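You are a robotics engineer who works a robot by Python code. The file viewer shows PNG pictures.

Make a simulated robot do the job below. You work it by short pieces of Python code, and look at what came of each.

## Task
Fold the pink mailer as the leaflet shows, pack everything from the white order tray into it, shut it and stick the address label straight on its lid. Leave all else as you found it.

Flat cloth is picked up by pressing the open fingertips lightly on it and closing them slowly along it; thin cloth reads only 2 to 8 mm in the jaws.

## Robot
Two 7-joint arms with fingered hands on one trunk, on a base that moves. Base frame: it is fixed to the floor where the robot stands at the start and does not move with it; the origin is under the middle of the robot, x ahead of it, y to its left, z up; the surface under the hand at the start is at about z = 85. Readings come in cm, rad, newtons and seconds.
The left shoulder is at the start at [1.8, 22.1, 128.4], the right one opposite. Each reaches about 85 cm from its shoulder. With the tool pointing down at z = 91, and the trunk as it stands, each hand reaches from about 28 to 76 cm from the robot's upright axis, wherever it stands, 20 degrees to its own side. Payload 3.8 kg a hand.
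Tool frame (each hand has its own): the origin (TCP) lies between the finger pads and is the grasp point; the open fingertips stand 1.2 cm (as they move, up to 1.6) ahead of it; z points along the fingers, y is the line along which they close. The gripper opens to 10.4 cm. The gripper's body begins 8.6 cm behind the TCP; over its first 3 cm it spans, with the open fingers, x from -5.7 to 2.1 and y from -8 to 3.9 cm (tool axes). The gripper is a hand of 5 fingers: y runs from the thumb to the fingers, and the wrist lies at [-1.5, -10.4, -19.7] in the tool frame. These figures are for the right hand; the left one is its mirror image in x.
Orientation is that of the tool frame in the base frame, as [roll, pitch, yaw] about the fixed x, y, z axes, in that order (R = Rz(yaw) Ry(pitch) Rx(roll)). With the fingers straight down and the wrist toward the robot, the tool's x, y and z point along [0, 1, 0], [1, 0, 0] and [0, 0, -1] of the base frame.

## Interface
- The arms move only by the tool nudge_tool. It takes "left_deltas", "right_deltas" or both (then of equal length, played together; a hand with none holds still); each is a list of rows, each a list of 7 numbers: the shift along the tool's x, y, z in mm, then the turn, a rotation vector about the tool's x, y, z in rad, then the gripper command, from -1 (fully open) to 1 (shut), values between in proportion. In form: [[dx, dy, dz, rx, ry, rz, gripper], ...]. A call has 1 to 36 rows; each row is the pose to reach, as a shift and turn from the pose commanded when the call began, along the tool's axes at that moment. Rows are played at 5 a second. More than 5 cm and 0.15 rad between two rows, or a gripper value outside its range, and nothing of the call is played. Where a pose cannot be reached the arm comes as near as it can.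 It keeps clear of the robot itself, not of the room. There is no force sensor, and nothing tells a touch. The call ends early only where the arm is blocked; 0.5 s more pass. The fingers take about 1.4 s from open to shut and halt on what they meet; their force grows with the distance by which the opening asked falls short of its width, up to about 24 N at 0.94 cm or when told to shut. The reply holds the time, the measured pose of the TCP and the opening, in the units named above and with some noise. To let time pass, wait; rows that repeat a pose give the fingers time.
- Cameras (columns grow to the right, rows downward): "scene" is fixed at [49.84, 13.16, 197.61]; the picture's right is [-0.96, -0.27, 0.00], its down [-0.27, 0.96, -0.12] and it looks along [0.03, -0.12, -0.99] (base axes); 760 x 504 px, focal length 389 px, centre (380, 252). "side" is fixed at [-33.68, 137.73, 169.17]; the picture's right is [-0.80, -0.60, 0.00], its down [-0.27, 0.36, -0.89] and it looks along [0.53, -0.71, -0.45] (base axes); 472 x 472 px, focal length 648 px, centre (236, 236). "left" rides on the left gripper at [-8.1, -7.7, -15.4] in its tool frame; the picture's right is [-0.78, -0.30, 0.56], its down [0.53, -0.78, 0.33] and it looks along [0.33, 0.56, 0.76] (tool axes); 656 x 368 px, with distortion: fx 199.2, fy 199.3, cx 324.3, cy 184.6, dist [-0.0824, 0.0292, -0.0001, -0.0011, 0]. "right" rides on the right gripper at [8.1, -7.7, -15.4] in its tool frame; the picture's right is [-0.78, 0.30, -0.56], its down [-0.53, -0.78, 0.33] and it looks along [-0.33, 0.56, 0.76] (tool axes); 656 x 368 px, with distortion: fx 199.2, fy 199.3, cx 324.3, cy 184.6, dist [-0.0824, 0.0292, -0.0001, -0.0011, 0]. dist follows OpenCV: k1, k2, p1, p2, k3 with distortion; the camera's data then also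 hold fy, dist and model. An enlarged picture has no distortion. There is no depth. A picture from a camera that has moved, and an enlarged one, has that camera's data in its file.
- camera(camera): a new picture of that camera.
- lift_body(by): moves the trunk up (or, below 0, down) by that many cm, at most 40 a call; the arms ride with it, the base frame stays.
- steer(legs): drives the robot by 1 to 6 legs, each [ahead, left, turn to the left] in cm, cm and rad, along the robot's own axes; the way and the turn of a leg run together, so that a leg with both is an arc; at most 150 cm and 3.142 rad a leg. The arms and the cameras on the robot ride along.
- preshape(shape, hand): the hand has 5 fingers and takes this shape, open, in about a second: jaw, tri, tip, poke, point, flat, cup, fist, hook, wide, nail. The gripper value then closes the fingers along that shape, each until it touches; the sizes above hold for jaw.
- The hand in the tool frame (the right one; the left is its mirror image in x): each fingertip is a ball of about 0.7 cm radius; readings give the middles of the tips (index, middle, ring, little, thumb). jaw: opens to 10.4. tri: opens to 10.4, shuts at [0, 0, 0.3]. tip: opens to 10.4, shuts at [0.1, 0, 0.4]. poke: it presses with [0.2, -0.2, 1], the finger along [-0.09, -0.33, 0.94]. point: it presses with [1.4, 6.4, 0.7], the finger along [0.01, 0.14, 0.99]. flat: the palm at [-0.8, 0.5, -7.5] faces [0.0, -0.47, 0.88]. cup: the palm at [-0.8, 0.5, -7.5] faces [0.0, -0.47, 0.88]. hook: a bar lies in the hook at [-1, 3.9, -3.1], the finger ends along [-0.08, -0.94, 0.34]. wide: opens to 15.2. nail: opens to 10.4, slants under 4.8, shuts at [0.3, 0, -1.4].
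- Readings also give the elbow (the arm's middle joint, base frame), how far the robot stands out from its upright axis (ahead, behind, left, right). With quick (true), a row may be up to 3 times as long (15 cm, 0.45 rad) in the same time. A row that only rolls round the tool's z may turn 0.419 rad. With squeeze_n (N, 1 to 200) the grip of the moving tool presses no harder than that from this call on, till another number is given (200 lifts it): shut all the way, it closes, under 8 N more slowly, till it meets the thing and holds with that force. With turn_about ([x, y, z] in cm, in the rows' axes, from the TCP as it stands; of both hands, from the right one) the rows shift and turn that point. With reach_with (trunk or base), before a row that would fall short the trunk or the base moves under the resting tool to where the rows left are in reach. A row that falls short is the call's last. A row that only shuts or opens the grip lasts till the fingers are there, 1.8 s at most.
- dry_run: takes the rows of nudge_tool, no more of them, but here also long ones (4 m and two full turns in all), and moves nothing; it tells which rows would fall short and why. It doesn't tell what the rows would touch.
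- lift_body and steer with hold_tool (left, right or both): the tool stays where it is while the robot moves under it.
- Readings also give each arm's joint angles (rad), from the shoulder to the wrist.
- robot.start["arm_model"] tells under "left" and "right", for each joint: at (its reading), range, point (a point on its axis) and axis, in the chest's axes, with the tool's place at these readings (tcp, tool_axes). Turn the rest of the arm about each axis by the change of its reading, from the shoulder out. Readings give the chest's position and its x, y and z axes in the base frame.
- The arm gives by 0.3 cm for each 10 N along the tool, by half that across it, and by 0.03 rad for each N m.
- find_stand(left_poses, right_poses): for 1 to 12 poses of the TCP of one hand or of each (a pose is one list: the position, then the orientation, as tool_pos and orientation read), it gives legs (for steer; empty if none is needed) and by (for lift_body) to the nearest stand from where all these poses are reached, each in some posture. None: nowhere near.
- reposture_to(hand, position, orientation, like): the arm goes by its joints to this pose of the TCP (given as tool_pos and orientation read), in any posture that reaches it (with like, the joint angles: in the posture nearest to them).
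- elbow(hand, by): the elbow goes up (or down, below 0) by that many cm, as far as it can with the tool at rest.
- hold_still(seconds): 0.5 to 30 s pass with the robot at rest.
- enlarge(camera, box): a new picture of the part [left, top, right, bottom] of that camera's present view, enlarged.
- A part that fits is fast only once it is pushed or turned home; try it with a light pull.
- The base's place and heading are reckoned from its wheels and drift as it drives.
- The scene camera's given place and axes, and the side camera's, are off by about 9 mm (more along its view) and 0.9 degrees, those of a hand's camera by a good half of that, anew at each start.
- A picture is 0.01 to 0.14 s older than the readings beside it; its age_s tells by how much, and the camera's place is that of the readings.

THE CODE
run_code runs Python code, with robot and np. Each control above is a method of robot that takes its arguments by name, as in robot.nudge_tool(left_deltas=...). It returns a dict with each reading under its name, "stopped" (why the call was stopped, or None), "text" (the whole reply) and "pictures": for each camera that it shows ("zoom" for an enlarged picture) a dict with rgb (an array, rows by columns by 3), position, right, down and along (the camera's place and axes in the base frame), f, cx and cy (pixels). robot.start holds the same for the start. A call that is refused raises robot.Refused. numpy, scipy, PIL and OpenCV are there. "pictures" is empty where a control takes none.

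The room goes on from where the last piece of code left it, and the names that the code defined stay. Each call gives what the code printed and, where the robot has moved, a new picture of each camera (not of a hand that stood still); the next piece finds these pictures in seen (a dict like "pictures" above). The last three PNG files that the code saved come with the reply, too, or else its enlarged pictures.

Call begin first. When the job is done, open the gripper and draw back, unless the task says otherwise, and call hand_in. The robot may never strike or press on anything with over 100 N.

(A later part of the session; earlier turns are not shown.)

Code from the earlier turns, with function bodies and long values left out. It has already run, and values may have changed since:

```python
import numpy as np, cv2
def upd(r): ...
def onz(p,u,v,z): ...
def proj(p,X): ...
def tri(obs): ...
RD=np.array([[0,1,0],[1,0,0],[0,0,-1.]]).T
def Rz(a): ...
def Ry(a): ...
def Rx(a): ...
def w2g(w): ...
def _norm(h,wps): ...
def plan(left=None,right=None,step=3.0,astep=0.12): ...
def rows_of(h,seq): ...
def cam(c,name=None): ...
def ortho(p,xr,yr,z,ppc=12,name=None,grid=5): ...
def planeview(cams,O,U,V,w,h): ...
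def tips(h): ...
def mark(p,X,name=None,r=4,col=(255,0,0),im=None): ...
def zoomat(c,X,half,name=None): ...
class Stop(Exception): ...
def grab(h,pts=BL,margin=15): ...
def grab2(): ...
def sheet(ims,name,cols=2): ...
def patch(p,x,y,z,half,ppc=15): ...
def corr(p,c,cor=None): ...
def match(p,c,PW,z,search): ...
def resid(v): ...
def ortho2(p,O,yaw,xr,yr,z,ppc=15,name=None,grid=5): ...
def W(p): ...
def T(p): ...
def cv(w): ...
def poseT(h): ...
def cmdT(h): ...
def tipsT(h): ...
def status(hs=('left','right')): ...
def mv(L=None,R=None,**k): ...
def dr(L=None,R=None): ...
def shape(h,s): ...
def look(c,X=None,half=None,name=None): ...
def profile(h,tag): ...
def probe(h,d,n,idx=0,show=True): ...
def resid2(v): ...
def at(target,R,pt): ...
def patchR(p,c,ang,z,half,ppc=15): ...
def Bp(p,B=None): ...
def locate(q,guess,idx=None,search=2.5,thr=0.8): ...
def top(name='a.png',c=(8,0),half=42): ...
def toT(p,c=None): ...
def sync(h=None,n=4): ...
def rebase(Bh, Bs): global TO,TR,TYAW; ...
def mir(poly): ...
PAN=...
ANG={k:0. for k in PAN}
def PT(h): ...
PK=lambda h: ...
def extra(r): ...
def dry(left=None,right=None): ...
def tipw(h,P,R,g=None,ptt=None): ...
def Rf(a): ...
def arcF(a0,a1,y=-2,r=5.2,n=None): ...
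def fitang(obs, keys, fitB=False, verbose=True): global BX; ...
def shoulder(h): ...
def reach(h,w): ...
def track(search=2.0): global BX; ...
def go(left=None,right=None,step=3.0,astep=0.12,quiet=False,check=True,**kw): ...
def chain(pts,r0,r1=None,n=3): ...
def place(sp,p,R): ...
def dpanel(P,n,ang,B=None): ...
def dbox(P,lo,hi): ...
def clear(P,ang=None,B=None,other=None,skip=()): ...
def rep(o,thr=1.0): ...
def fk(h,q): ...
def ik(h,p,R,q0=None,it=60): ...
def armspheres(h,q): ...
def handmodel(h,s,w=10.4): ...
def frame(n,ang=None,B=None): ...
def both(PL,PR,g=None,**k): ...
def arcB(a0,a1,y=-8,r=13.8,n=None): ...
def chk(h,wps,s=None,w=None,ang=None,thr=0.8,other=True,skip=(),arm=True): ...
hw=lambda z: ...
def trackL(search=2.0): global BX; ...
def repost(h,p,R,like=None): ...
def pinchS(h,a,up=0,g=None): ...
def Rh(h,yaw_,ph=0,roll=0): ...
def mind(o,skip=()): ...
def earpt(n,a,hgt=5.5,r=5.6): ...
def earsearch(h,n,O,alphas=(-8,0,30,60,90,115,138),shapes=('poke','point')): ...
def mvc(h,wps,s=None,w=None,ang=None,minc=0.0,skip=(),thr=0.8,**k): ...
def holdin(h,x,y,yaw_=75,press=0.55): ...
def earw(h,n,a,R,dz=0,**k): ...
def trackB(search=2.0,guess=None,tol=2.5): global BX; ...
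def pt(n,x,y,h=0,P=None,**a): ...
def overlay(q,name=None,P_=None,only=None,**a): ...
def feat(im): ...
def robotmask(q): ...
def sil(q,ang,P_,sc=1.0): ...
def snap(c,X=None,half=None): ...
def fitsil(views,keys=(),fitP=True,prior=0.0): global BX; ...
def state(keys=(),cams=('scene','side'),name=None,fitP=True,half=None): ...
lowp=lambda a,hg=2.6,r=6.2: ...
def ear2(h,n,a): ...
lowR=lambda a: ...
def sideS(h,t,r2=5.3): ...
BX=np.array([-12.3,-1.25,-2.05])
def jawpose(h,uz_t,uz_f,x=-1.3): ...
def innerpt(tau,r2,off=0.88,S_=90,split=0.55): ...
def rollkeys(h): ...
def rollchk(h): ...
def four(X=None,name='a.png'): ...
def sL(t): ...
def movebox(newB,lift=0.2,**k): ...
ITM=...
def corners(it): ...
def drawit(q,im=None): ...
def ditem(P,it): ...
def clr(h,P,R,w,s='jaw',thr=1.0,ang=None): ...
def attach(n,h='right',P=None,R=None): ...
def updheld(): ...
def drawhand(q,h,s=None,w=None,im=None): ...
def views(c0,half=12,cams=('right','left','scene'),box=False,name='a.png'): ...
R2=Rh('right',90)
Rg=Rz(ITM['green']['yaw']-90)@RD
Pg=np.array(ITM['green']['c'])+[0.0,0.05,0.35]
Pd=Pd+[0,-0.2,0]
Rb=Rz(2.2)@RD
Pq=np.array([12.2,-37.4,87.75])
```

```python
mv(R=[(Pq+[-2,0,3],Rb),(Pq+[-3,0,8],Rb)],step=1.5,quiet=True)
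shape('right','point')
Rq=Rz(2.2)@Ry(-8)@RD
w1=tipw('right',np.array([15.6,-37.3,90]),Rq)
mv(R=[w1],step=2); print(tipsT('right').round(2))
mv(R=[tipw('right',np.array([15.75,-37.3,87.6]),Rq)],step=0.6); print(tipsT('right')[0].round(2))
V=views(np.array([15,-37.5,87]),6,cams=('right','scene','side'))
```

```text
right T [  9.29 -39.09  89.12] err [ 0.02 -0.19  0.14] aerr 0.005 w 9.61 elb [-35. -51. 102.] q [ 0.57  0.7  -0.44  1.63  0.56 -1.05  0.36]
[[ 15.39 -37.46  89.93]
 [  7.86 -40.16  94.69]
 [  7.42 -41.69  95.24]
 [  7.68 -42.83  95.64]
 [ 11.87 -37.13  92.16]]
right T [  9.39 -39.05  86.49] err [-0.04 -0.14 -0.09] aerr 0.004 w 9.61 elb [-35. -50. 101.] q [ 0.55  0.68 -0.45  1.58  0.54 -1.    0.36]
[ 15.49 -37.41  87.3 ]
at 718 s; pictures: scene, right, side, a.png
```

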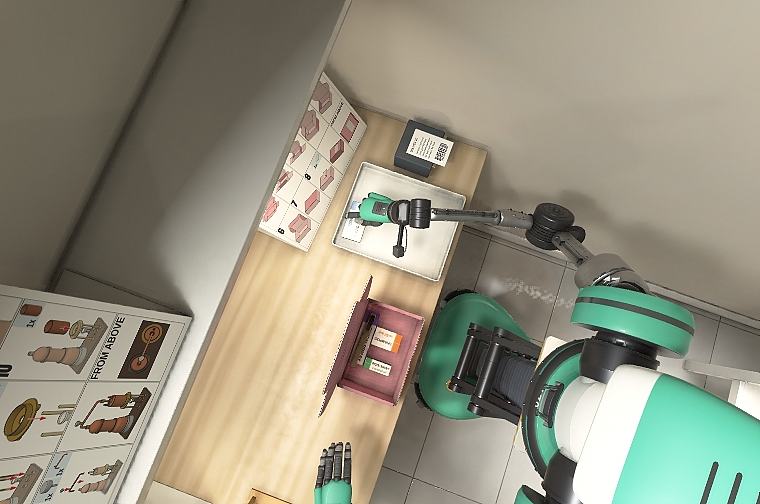

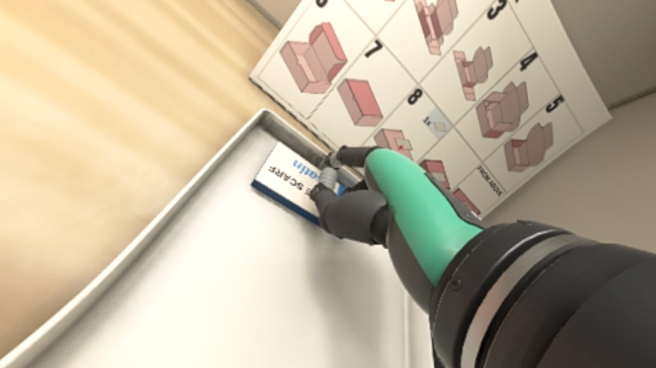

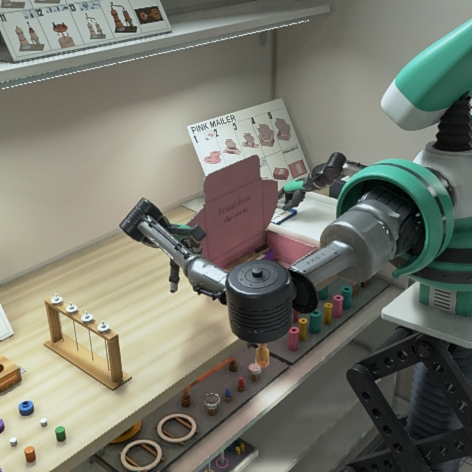

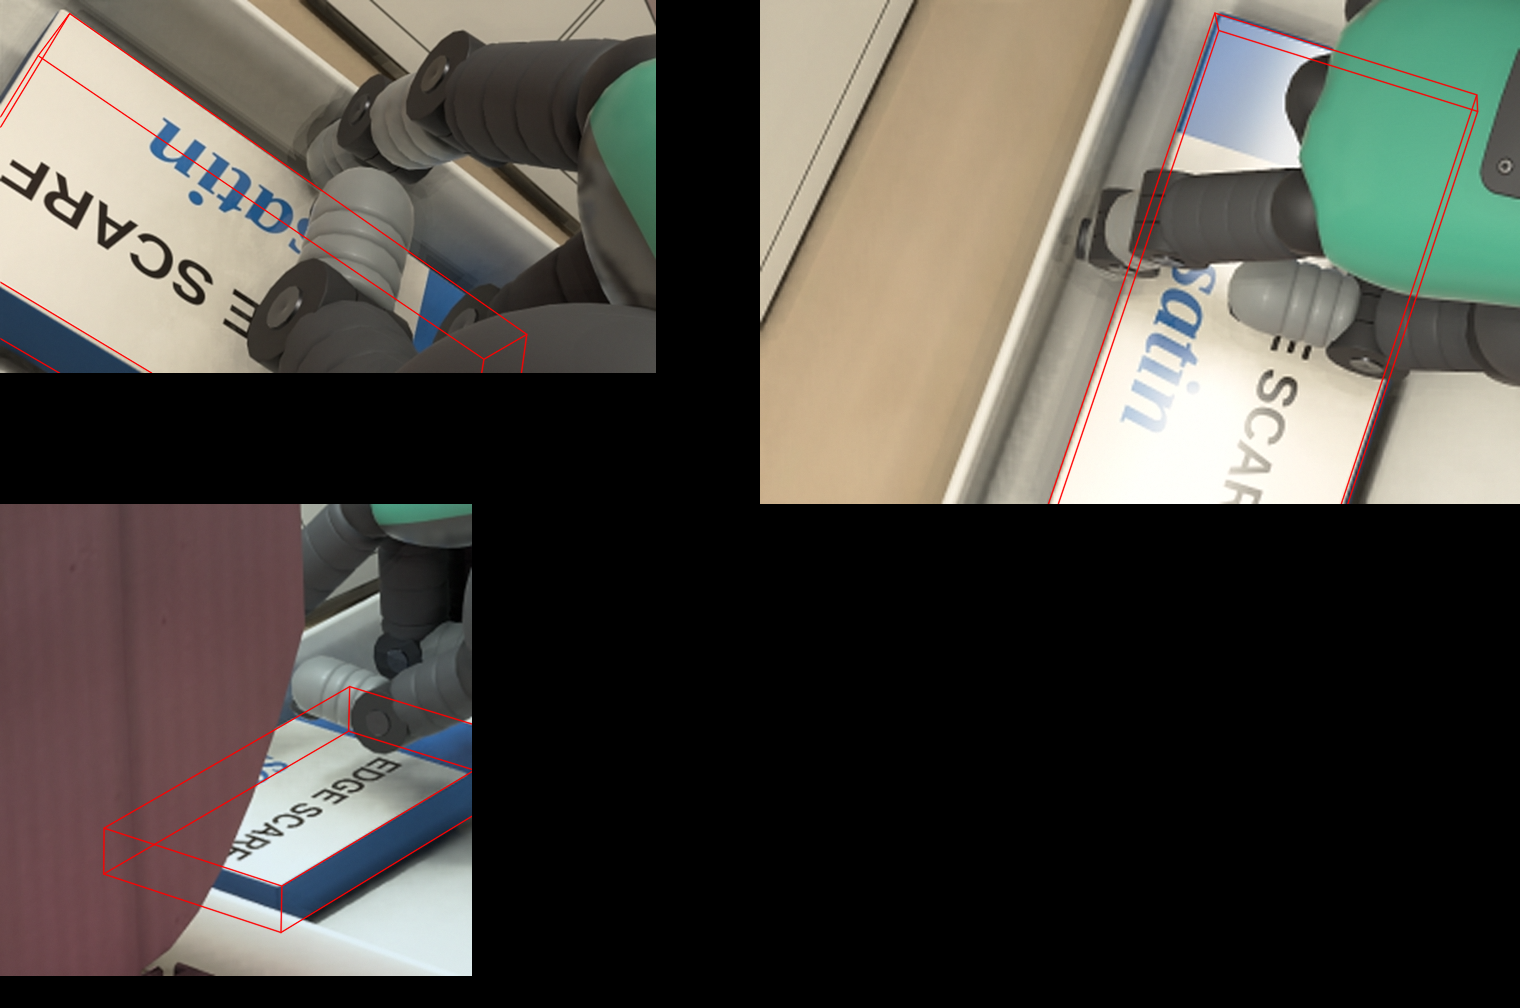

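```python
for X in ([16.15,-37.3,87.5],[16.2,-37.3,87.0],[16.1,-37.3,86.7]):
    mv(R=[tipw('right',np.array(X),Rq)],step=0.4); print(tipsT('right')[0].round(2))
mv(R=[tipw('right',np.array([15.5,-37.3,86.6]),Rq),tipw('right',np.array([11.2,-37.3,86.6]),Rq)],step=0.4); print(tipsT('right')[0].round(2))
mv(R=[tipw('right',np.array([11.8,-37.3,87.5]),Rq),tipw('right',np.array([11.8,-37.3,94]),Rq)],step=1.5)
ITM['blue']['c'][0]=7.4
V=views(np.array(ITM['blue']['c']),10,cams=('right','scene','side'))
```

```text
right T [  9.64 -39.08  86.56] err [-0.18 -0.18  0.08] aerr 0.004 w 9.61 elb [-35. -50. 101.] q [ 0.56  0.67 -0.46  1.56  0.54 -0.99  0.35]
[ 15.68 -37.47  87.37]
right T [  9.81 -39.08  85.96] err [-0.06 -0.17 -0.02] aerr 0.004 w 9.61 elb [-35. -49. 101.] q [ 0.56  0.67 -0.46  1.55  0.53 -0.98  0.35]
[ 15.92 -37.44  86.8 ]
right T [  9.76 -39.23  85.81] err [-0.01 -0.33  0.13] aerr 0.004 w 0.0 elb [-35. -50. 101.] q [ 0.55  0.67 -0.46  1.55  0.53 -0.97  0.35]
[ 15.97 -37.57  86.62]
right T [  4.89 -39.03  85.64] err [ 0.01 -0.13  0.06] aerr 0.004 w 9.61 elb [-39. -52. 101.] q [ 0.38  0.77 -0.4   1.76  0.51 -0.99  0.44]
[ 11.06 -37.41  86.54]
right T [  5.51 -39.    92.96] err [ 0.03 -0.1  -0.02] aerr 0.005 w 9.61 elb [-37. -53. 103.] q [ 0.49  0.79 -0.36  1.84  0.6  -1.17  0.43]
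at 729 s; pictures: scene, right, side, a.png
```

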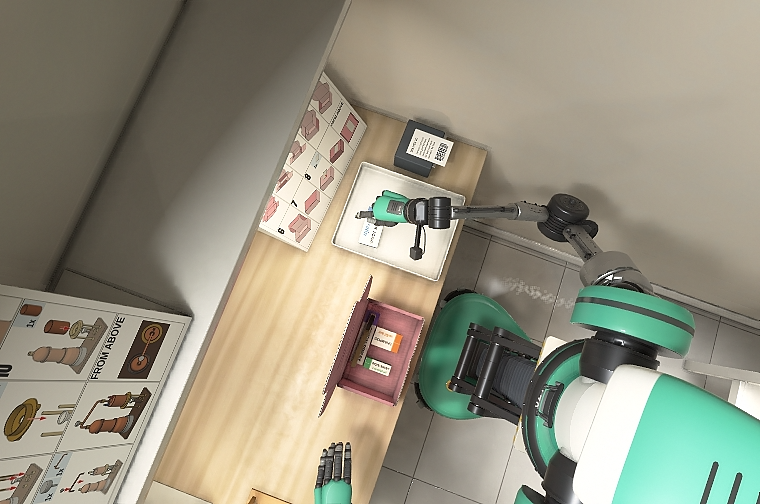

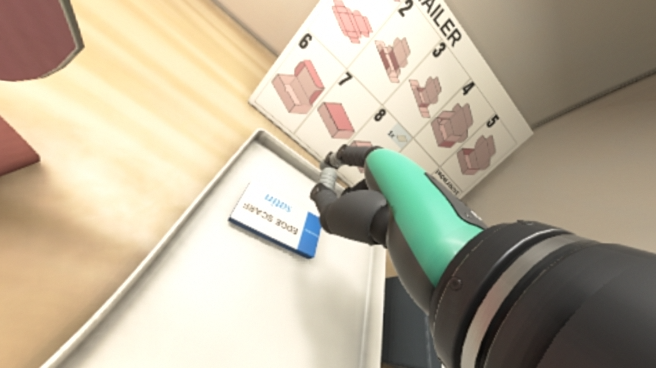

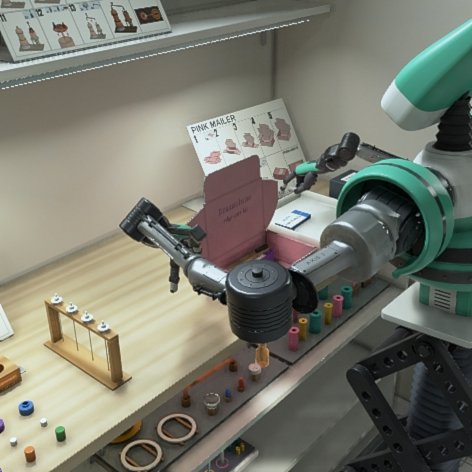

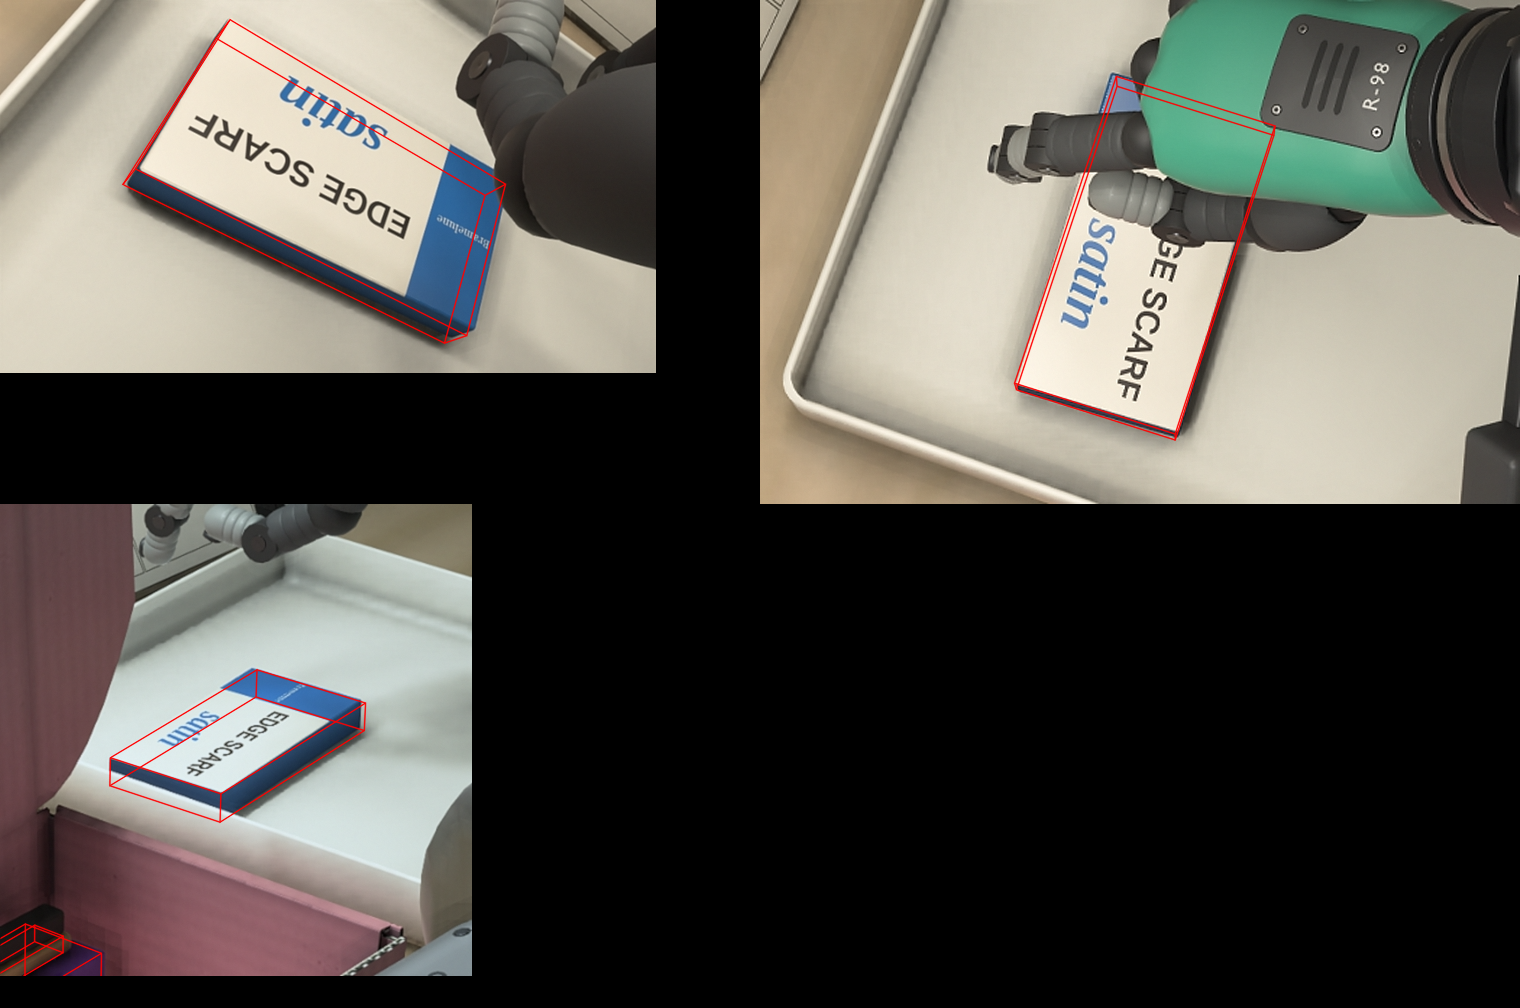

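```python
ITM['blue'].update(c=[7.45,-37.55,85.95],yaw=92.8)
shape('right','tri')
Rb=Rz(2.8)@RD; Pb=np.array([7.5,-37.45,86.55])
mv(R=[(Pb+[0,0,5],Rb,w2g(7.0)),(Pb+[0,0,1],Rb)],step=1.5,quiet=True)
mv(R=[(Pb,Rb)],step=0.4); print(tipsT('right').round(2))
mv(R=[(Pb,Rb,w2g(6.1)),(Pb,Rb,1.0)],squeeze_n=9); print(tipsT('right').round(2))
attach('blue')
mv(R=[(Pb+[0,0,1.5],Rb),(Pb+[0,0,4],Rb)],step=0.7)
updheld(); V=views(np.array(ITM['blue']['c']),10,cams=('right','scene','side'))
```

```text
right T [  7.56 -37.69  86.56] err [ 0.06 -0.24  0.01] aerr 0.004 w 7.17 elb [-34. -49. 101.] q [ 0.6   0.66 -0.48  1.59  0.59 -1.16  0.34]
[[ 11.72 -36.6   86.21]
 [ 11.8  -38.31  86.15]
 [  6.97 -40.27  92.11]
 [  6.87 -41.35  92.75]
 [  3.2  -37.94  86.25]]
right T [  7.54 -37.73  86.56] err [ 0.04 -0.28  0.01] aerr 0.003 w 5.64 elb [-34. -50. 102.] q [ 0.6   0.66 -0.48  1.59  0.59 -1.16  0.34]
[[ 10.9  -36.6   86.19]
 [ 10.91 -38.4   86.16]
 [  6.96 -40.31  92.11]
 [  6.86 -41.39  92.76]
 [  3.85 -37.92  86.22]]
right T [  7.37 -37.53  90.43] err [-0.13 -0.08 -0.12] aerr 0.002 w 4.95 elb [-34. -50. 103.] q [ 0.65  0.69 -0.47  1.64  0.63 -1.25  0.36]
at 740 s; pictures: scene, right, side, a.png
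```

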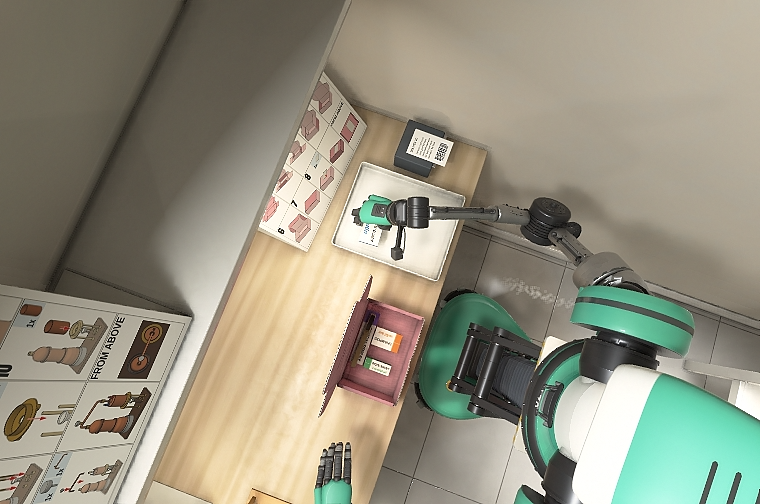

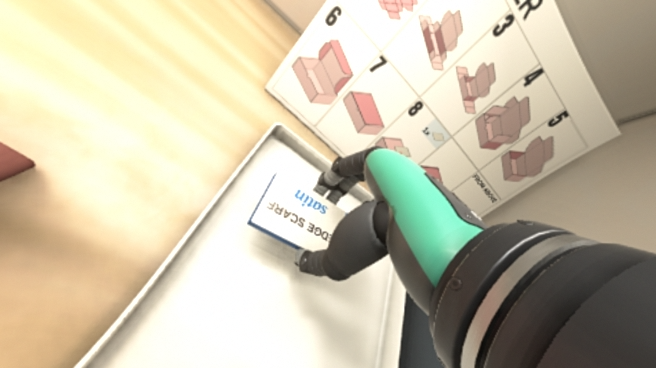

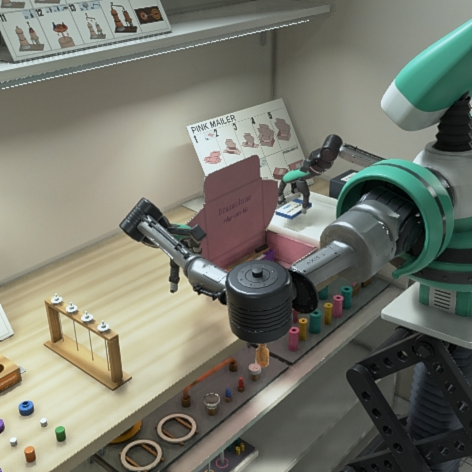

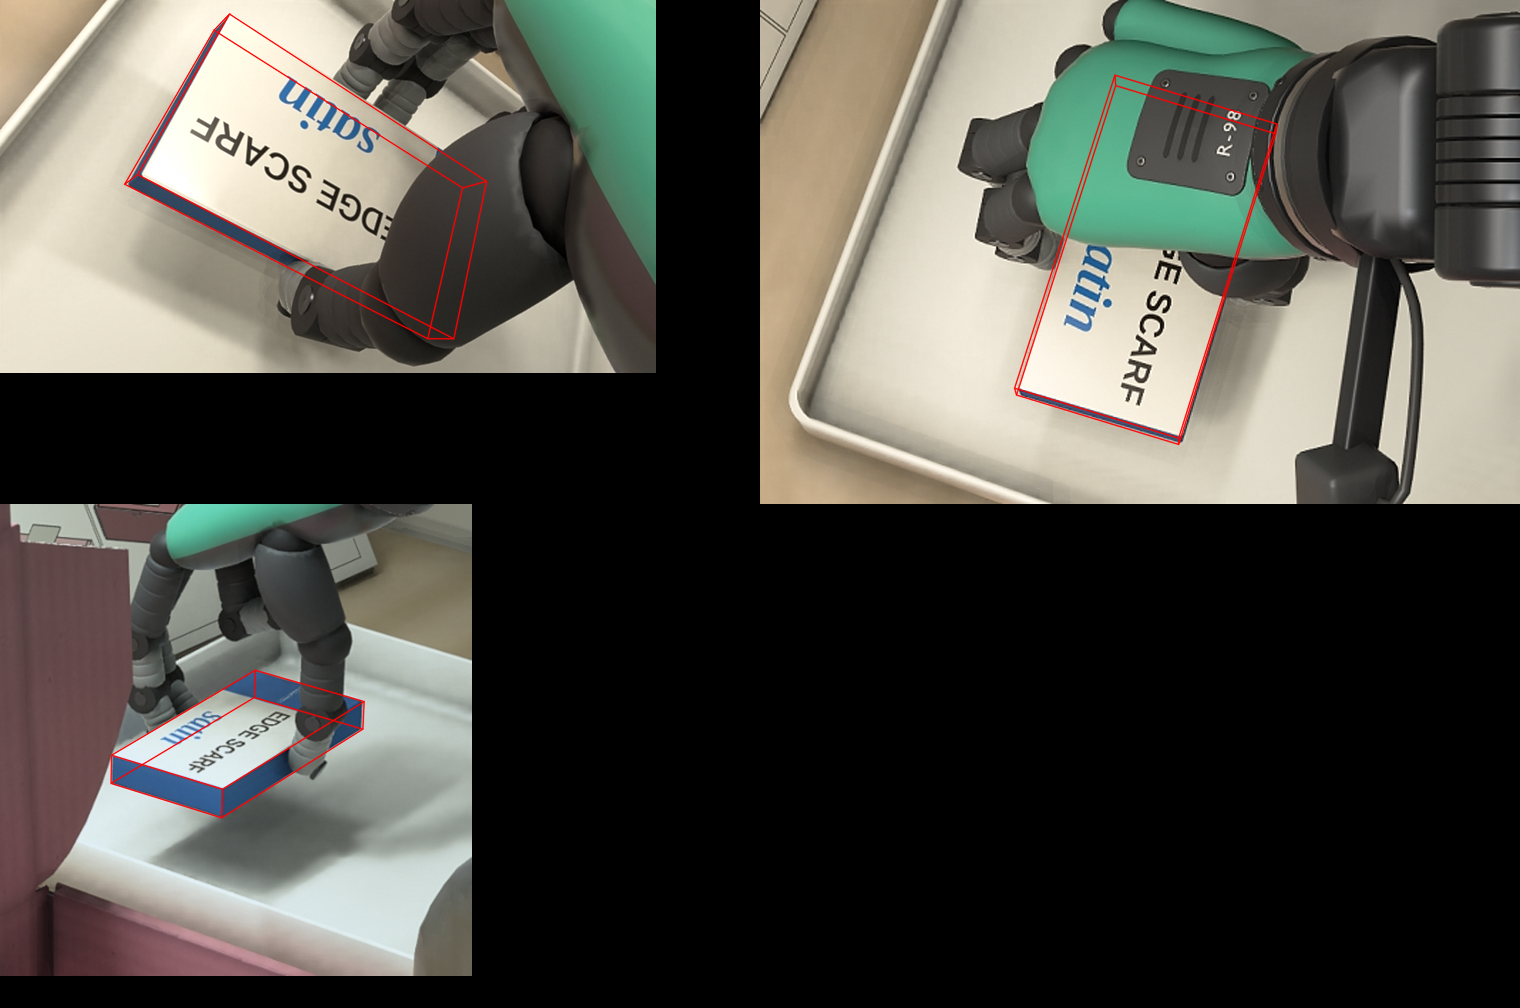

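```python
R1=Rh('right',0); Pd=Bp([-1.7,-2.9,88.5])
mvc('right',[(Pb+[-2,0,10],Rb),(np.array([-8,-34,97]),R1),(Bp([-1.7,-3,97]),R1),(Pd+[0,0,1.5],R1)],step=2.0,thr=1.5,s='jaw',w=5.5,squeeze_n=9)
updheld(); V=views(np.array(ITM['blue']['c'])+[0,0,1],11,box=True)
```

```text
right 28 steps; reach 29.7 46.0 {'F': (1.15, -8, 27)}
right T [-8.15 -9.22 89.8 ] err [ 0.02 -0.26 -0.2 ] aerr 0.007 w 4.91 elb [-31. -39.  98.] q [ 0.67  0.3  -1.02  2.02  0.12 -1.72  1.04]
at 750 s; pictures: scene, right, side, a.png
```

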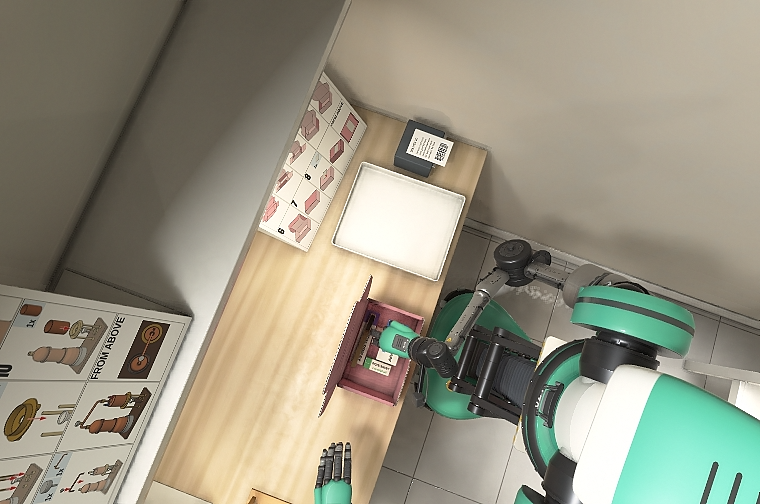

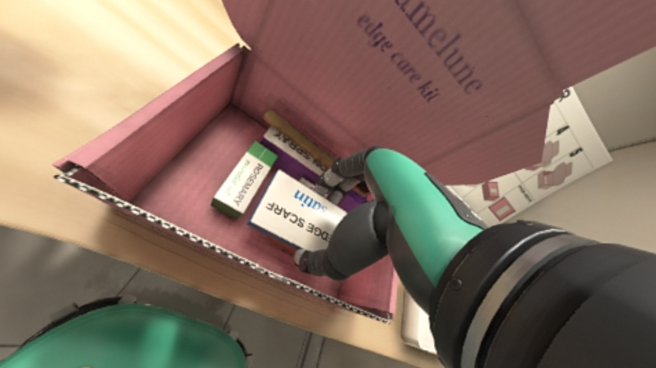

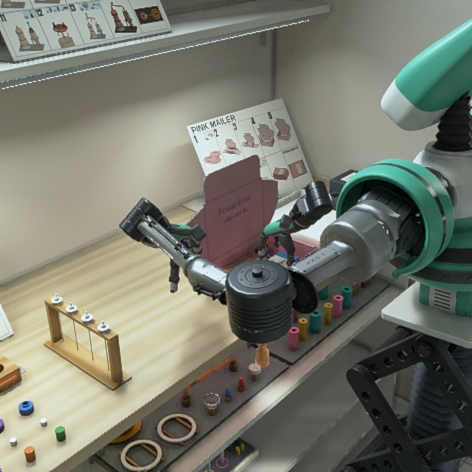

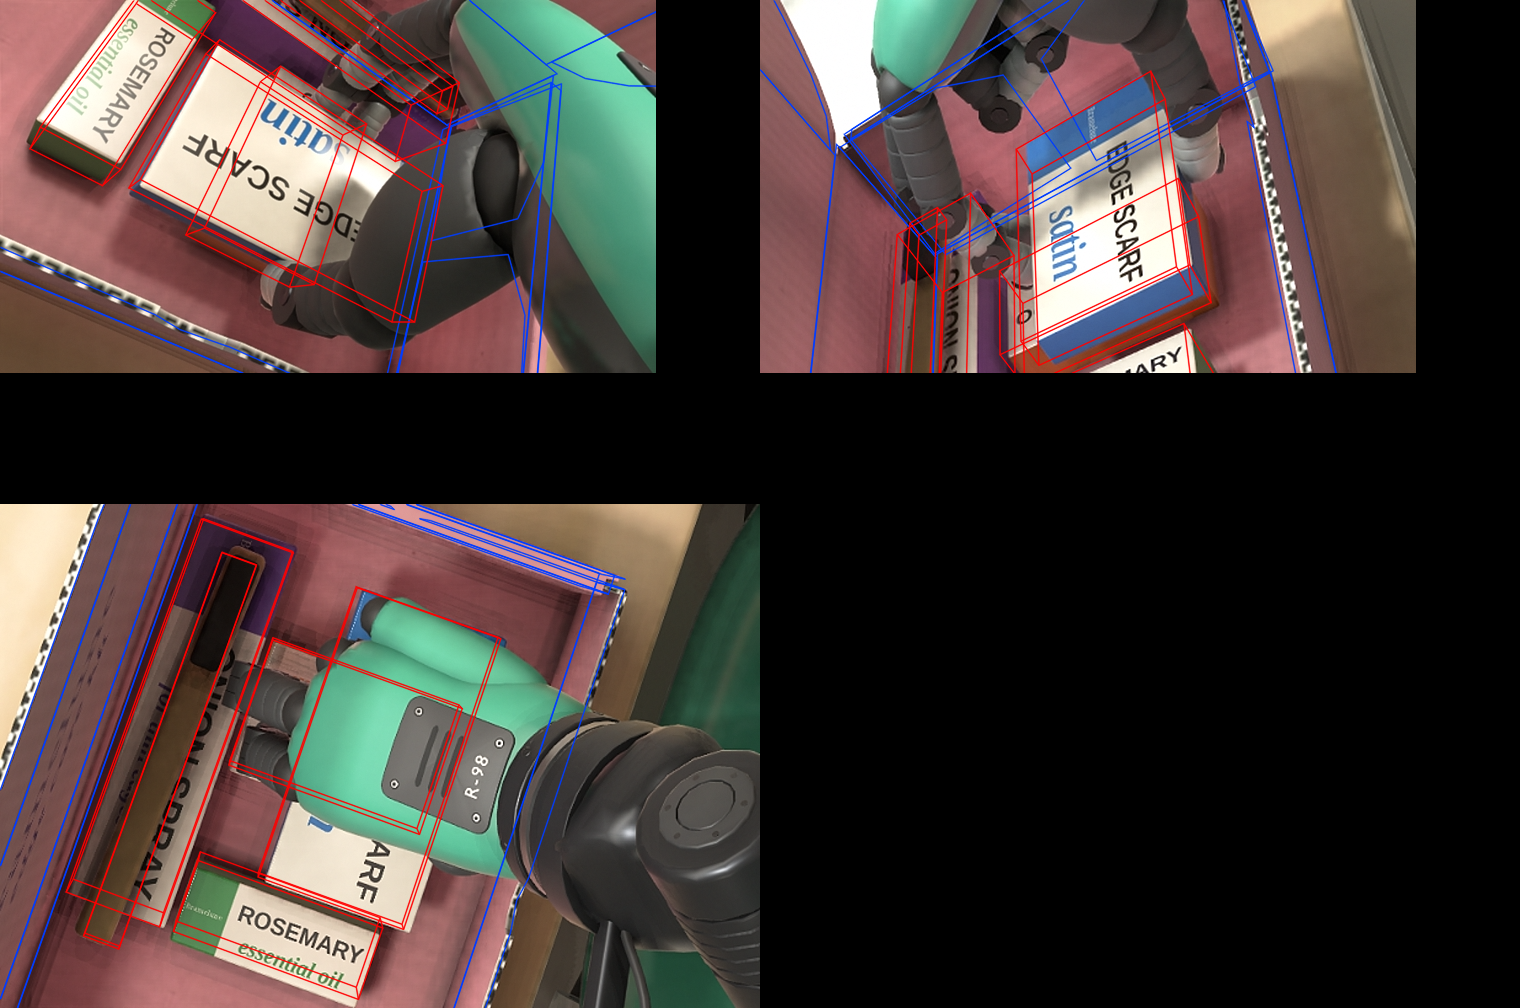

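```python
Pd=Pd+[0.05,-0.05,0]
mv(R=[(Pd+[0,0,0.5],R1),(Pd,R1)],step=0.4,squeeze_n=9)
mv(R=[(Pd,R1,w2g(5.6)),(Pd,R1,w2g(6.2)),(Pd,R1,w2g(6.2))]); updheld(); ITM['blue']['c'][2]=87.86
mv(R=[(Pd+[0,0,2.5],R1),(Pd+[0,0,9],R1),(Bp([-2,-16,99]),Rh('right',20))],step=1.2)
V=views(Bp([0,0,88]),14,box=True)
T_=look('scene',[1,-42,86],22,'b.png')
```

```text
right T [-8.1  -9.25 88.46] err [ 0.03 -0.25 -0.04] aerr 0.004 w 4.92 elb [-31. -39.  98.] q [ 0.65  0.31 -1.03  2.    0.1  -1.68  1.04]
right T [-8.29 -9.05 88.45] err [-0.17 -0.05 -0.05] aerr 0.006 w 6.4 elb [-31. -39.  98.] q [ 0.65  0.31 -1.03  2.    0.09 -1.68  1.04]
right T [ -8.5  -22.3   98.75] err [-0.1  -0.24 -0.25] aerr 0.006 w 6.29 elb [-34. -50. 102.] q [ 0.6   0.7  -0.55  2.31  0.68 -1.62  0.56]
at 763 s; pictures: scene, right, side, a.png, b.png
```

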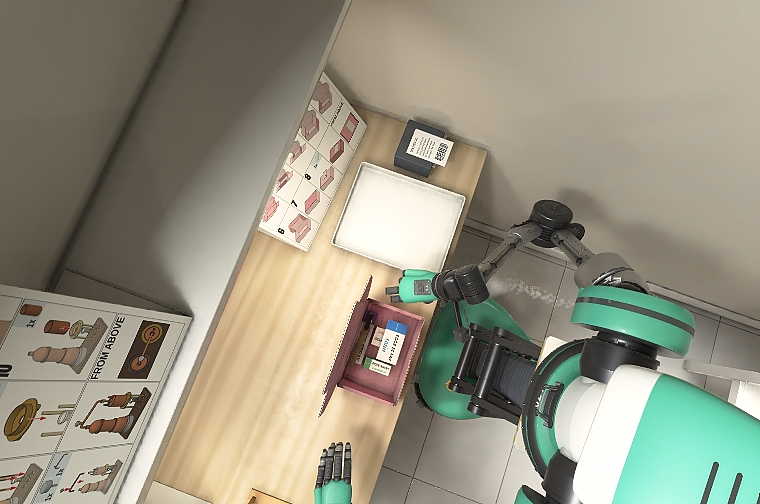

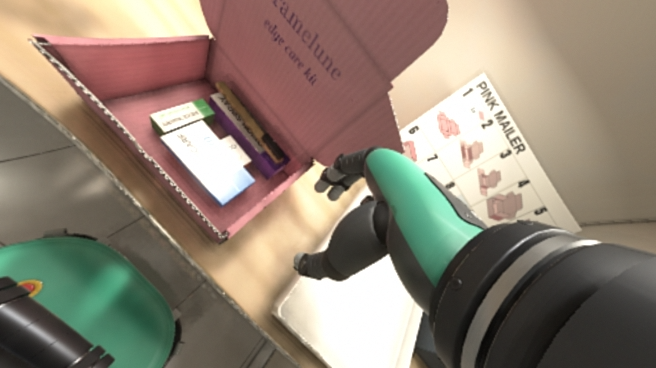

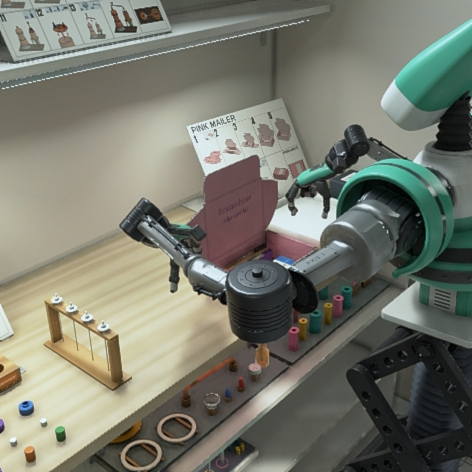

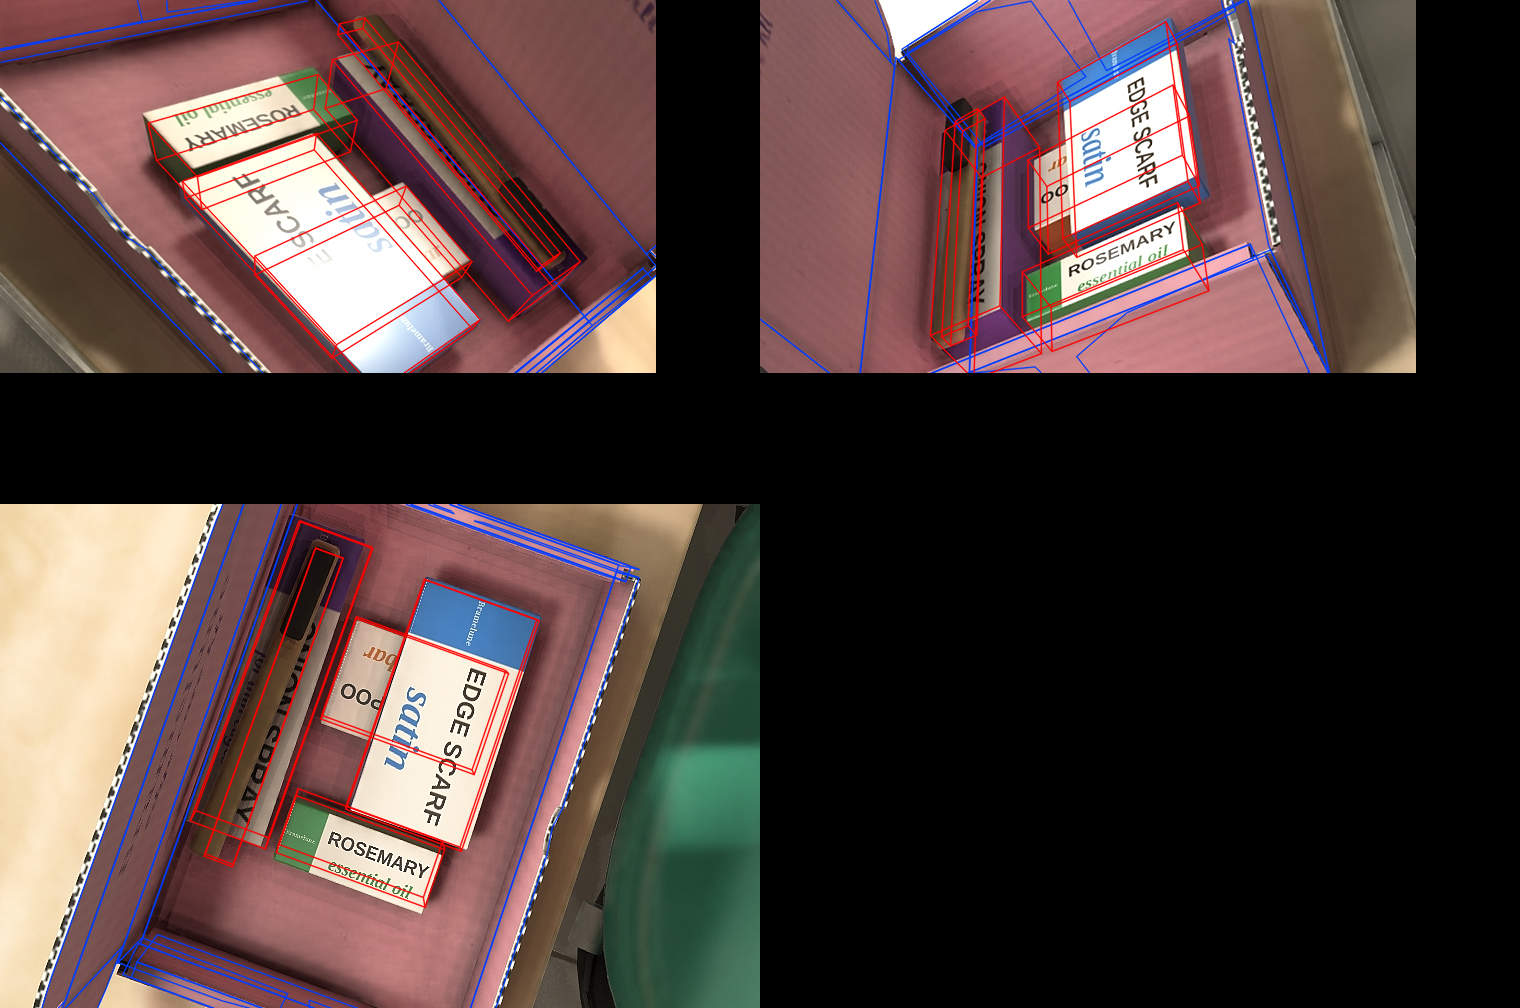

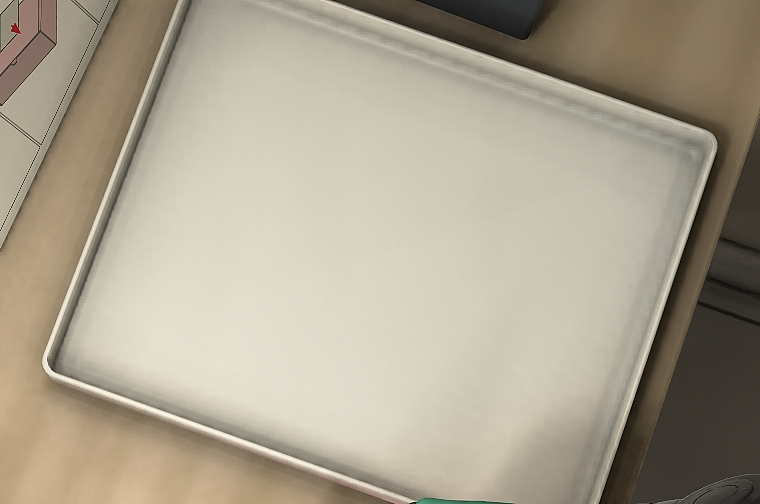

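```python
r=upd(robot.lift_body(by=7)); print(r['stopped'],extra(r))
r=upd(robot.steer(legs=[[-5,4,0]])); print(r['stopped'],extra(r)); sync(n=2); status()
print(shoulder('left'),shoulder('right'))
shape('right','tri')
for n in ('tuck','DL','lid','F'): print(n,PAN[n])
V=state(('B','lid','F'),cams=('scene','side','left'),name='a.png'); print(BX,ANG)
print(pt('tuck',30.05,0),pt('tuck',36.9,0),pt('tuck',36.9,0,tuck=90),pt('tuck',30.05,0,lid=10))
```

```text
None []
None []
left T [-12.27  25.15 108.08] err [ 0.02 -0.02 -0.01] aerr 0.001 w 9.68 elb [-47.  42. 116.] q [ 0.27  1.11 -0.    1.76  1.85 -1.43 -0.96]
right T [-13.21 -18.08 105.92] err [ 0.02 -0.02 -0.01] aerr 0.000 w 6.29 elb [-40. -45. 109.] q [ 0.56  0.67 -0.54  2.26  0.67 -1.61  0.52]
[-53.39  15.93 128.16] [-54.12 -28.28 128.16]
tuck ('lid', (30.05, 0), (0, -1, 0), [(30.05, -10.35), (30.05, 10.35), (34.8, 10.3), (36.3, 9.6), (36.9, 8.2), (36.9, -8.2), (36.3, -9.6), (34.8, -10.3)])
DL ('lid', (0, 10.8), (1, 0, 0), [(15.3, 10.8), (15.8, 12.6), (17, 14.1), (19, 15.6), (21.6, 17.2), (27.2, 17.2), (29.3, 10.8)])
lid ('B', (15, 0), (0, -1, 0), [(15, -10.8), (15, 10.8), (30.05, 10.8), (30.05, -10.8)])
F ('base', (-7.7, 0), (0, 1, 0), [(-7.7, -11.6), (-7.7, 11.6), (-15, 11.6), (-15, 1), (-14, 0), (-15, -1), (-15, -11.6)])
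fit [-5.93 -6.07  0.53] {'B': 89.0, 'lid': -1.7, 'F': 86.0} err [10193, 2636, 1865]
[-5.93 -6.07  0.53] {'base': 0, 'F': 85.96922045918092, 'B': 89.04202497820465, 'FL': 90, 'FR': 90, 'BL': 90, 'BR': 90, 'lid': -1.6833875678952643, 'DL': -0.6071316407756795, 'DR': 0.0, 'tuck': 0.0, 'SL': 90, 'SR': 90, 'TL': 90, 'TR': 90, 'IL': 90, 'IR': 90}
[  2.59  -5.99 107.45] [  2.91  -5.99 114.3 ] [ -4.25  -6.05 107.77] [ -0.47  -6.02 107.28]
at 771 s; pictures: scene, right, left, side, a.png
```

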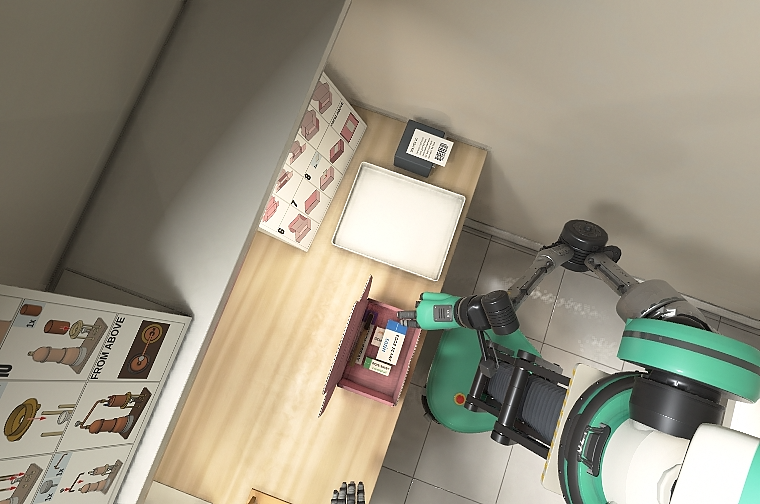

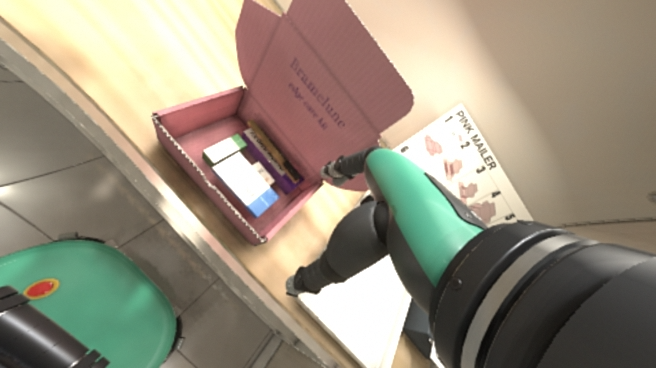

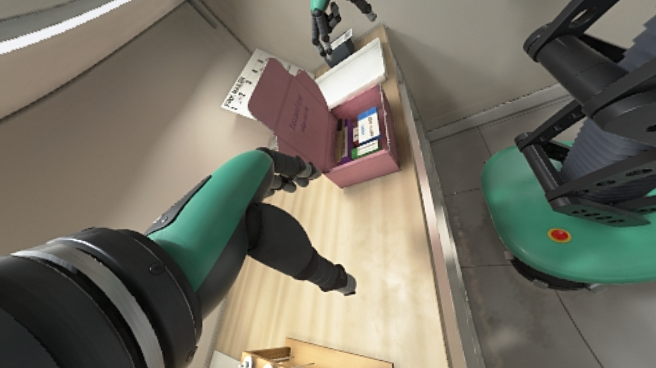

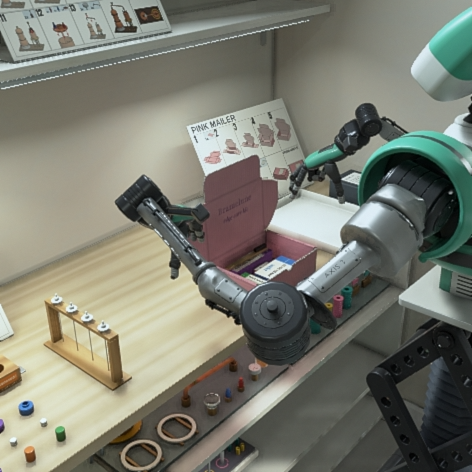

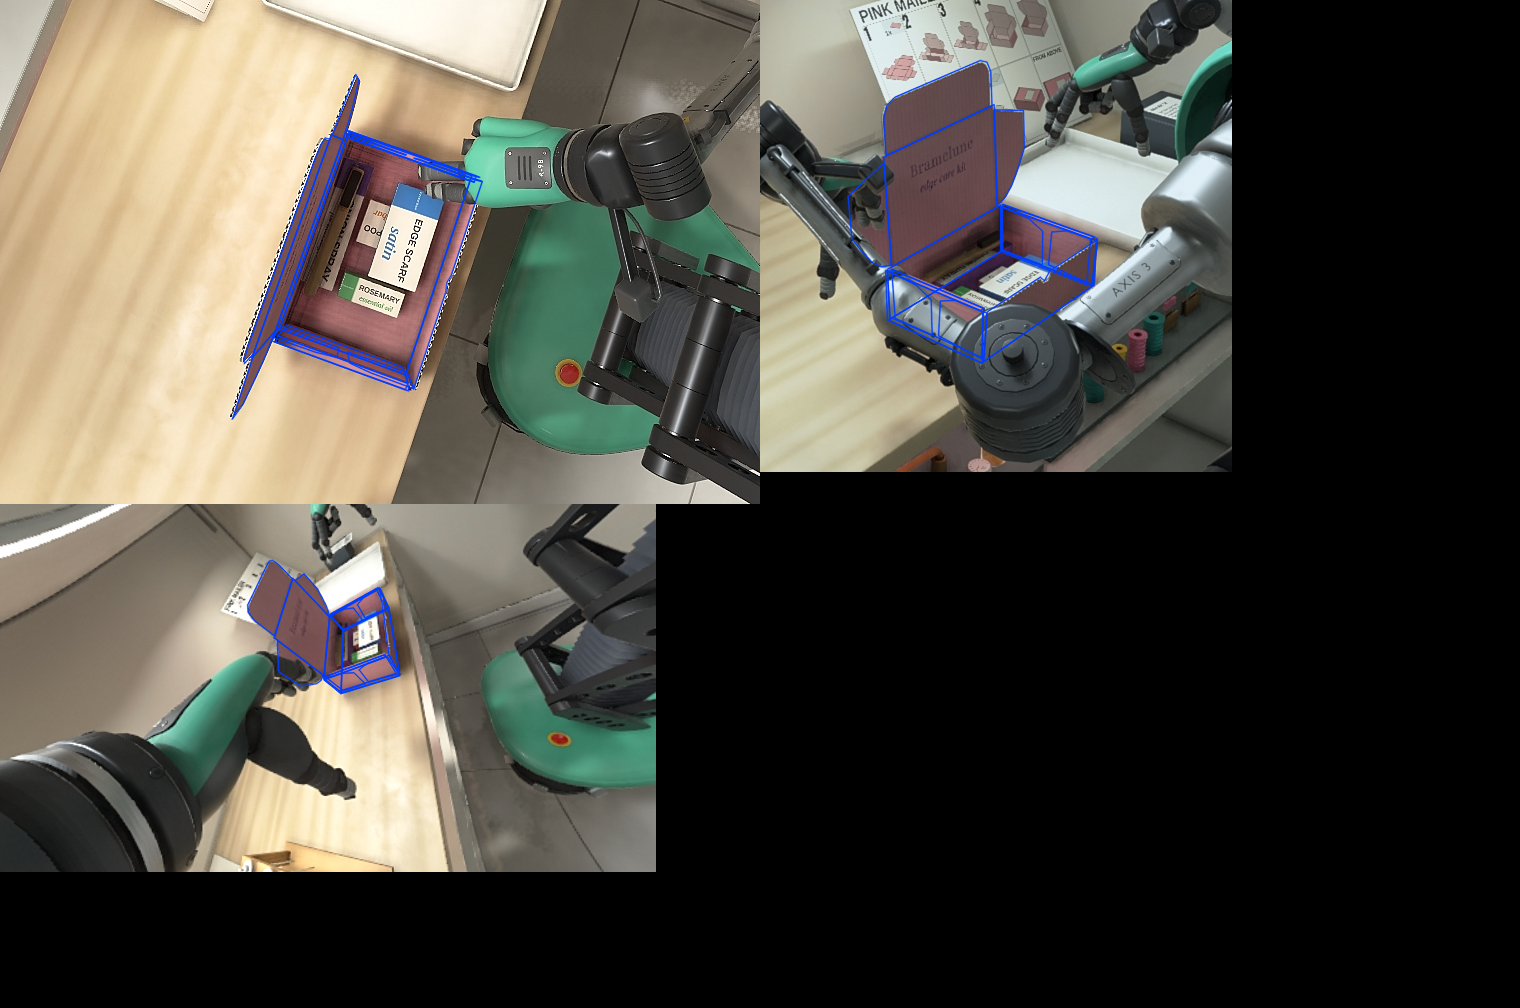

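```python
MASKIT=True
def snap(c,X=None,half=None):
    q=look(c,X,half); m=robotmask(q)
    if MASKIT:
        mm=np.zeros(m.shape,np.uint8)
        for it in ITM.values():
            C=corners({**it,'d':np.array(it['d'])+[1.2,1.2,1.5]})
            if ((C-q['position'])@q['along']).min()>2: cv2.fillConvexPoly(mm,cv2.convexHull(proj(q,C).astype(np.int32)),1)
        m=np.maximum(m,mm.astype(m.dtype))
    q['rm']=m; return q
ANG.update(F=88.4,B=86.4,lid=0.5); BX[:]=[-6.4,-6.05,0.4]
V=state(('lid',),cams=('scene','side','left'),name='a.png'); print(BX,ANG['lid'])
```

```text
fit [-6.26 -6.05  0.6 ] {'lid': 0.9} err [911, 1973, 598]
[-6.26 -6.05  0.6 ] 0.9269351262269204
at 774 s; pictures: a.png
```

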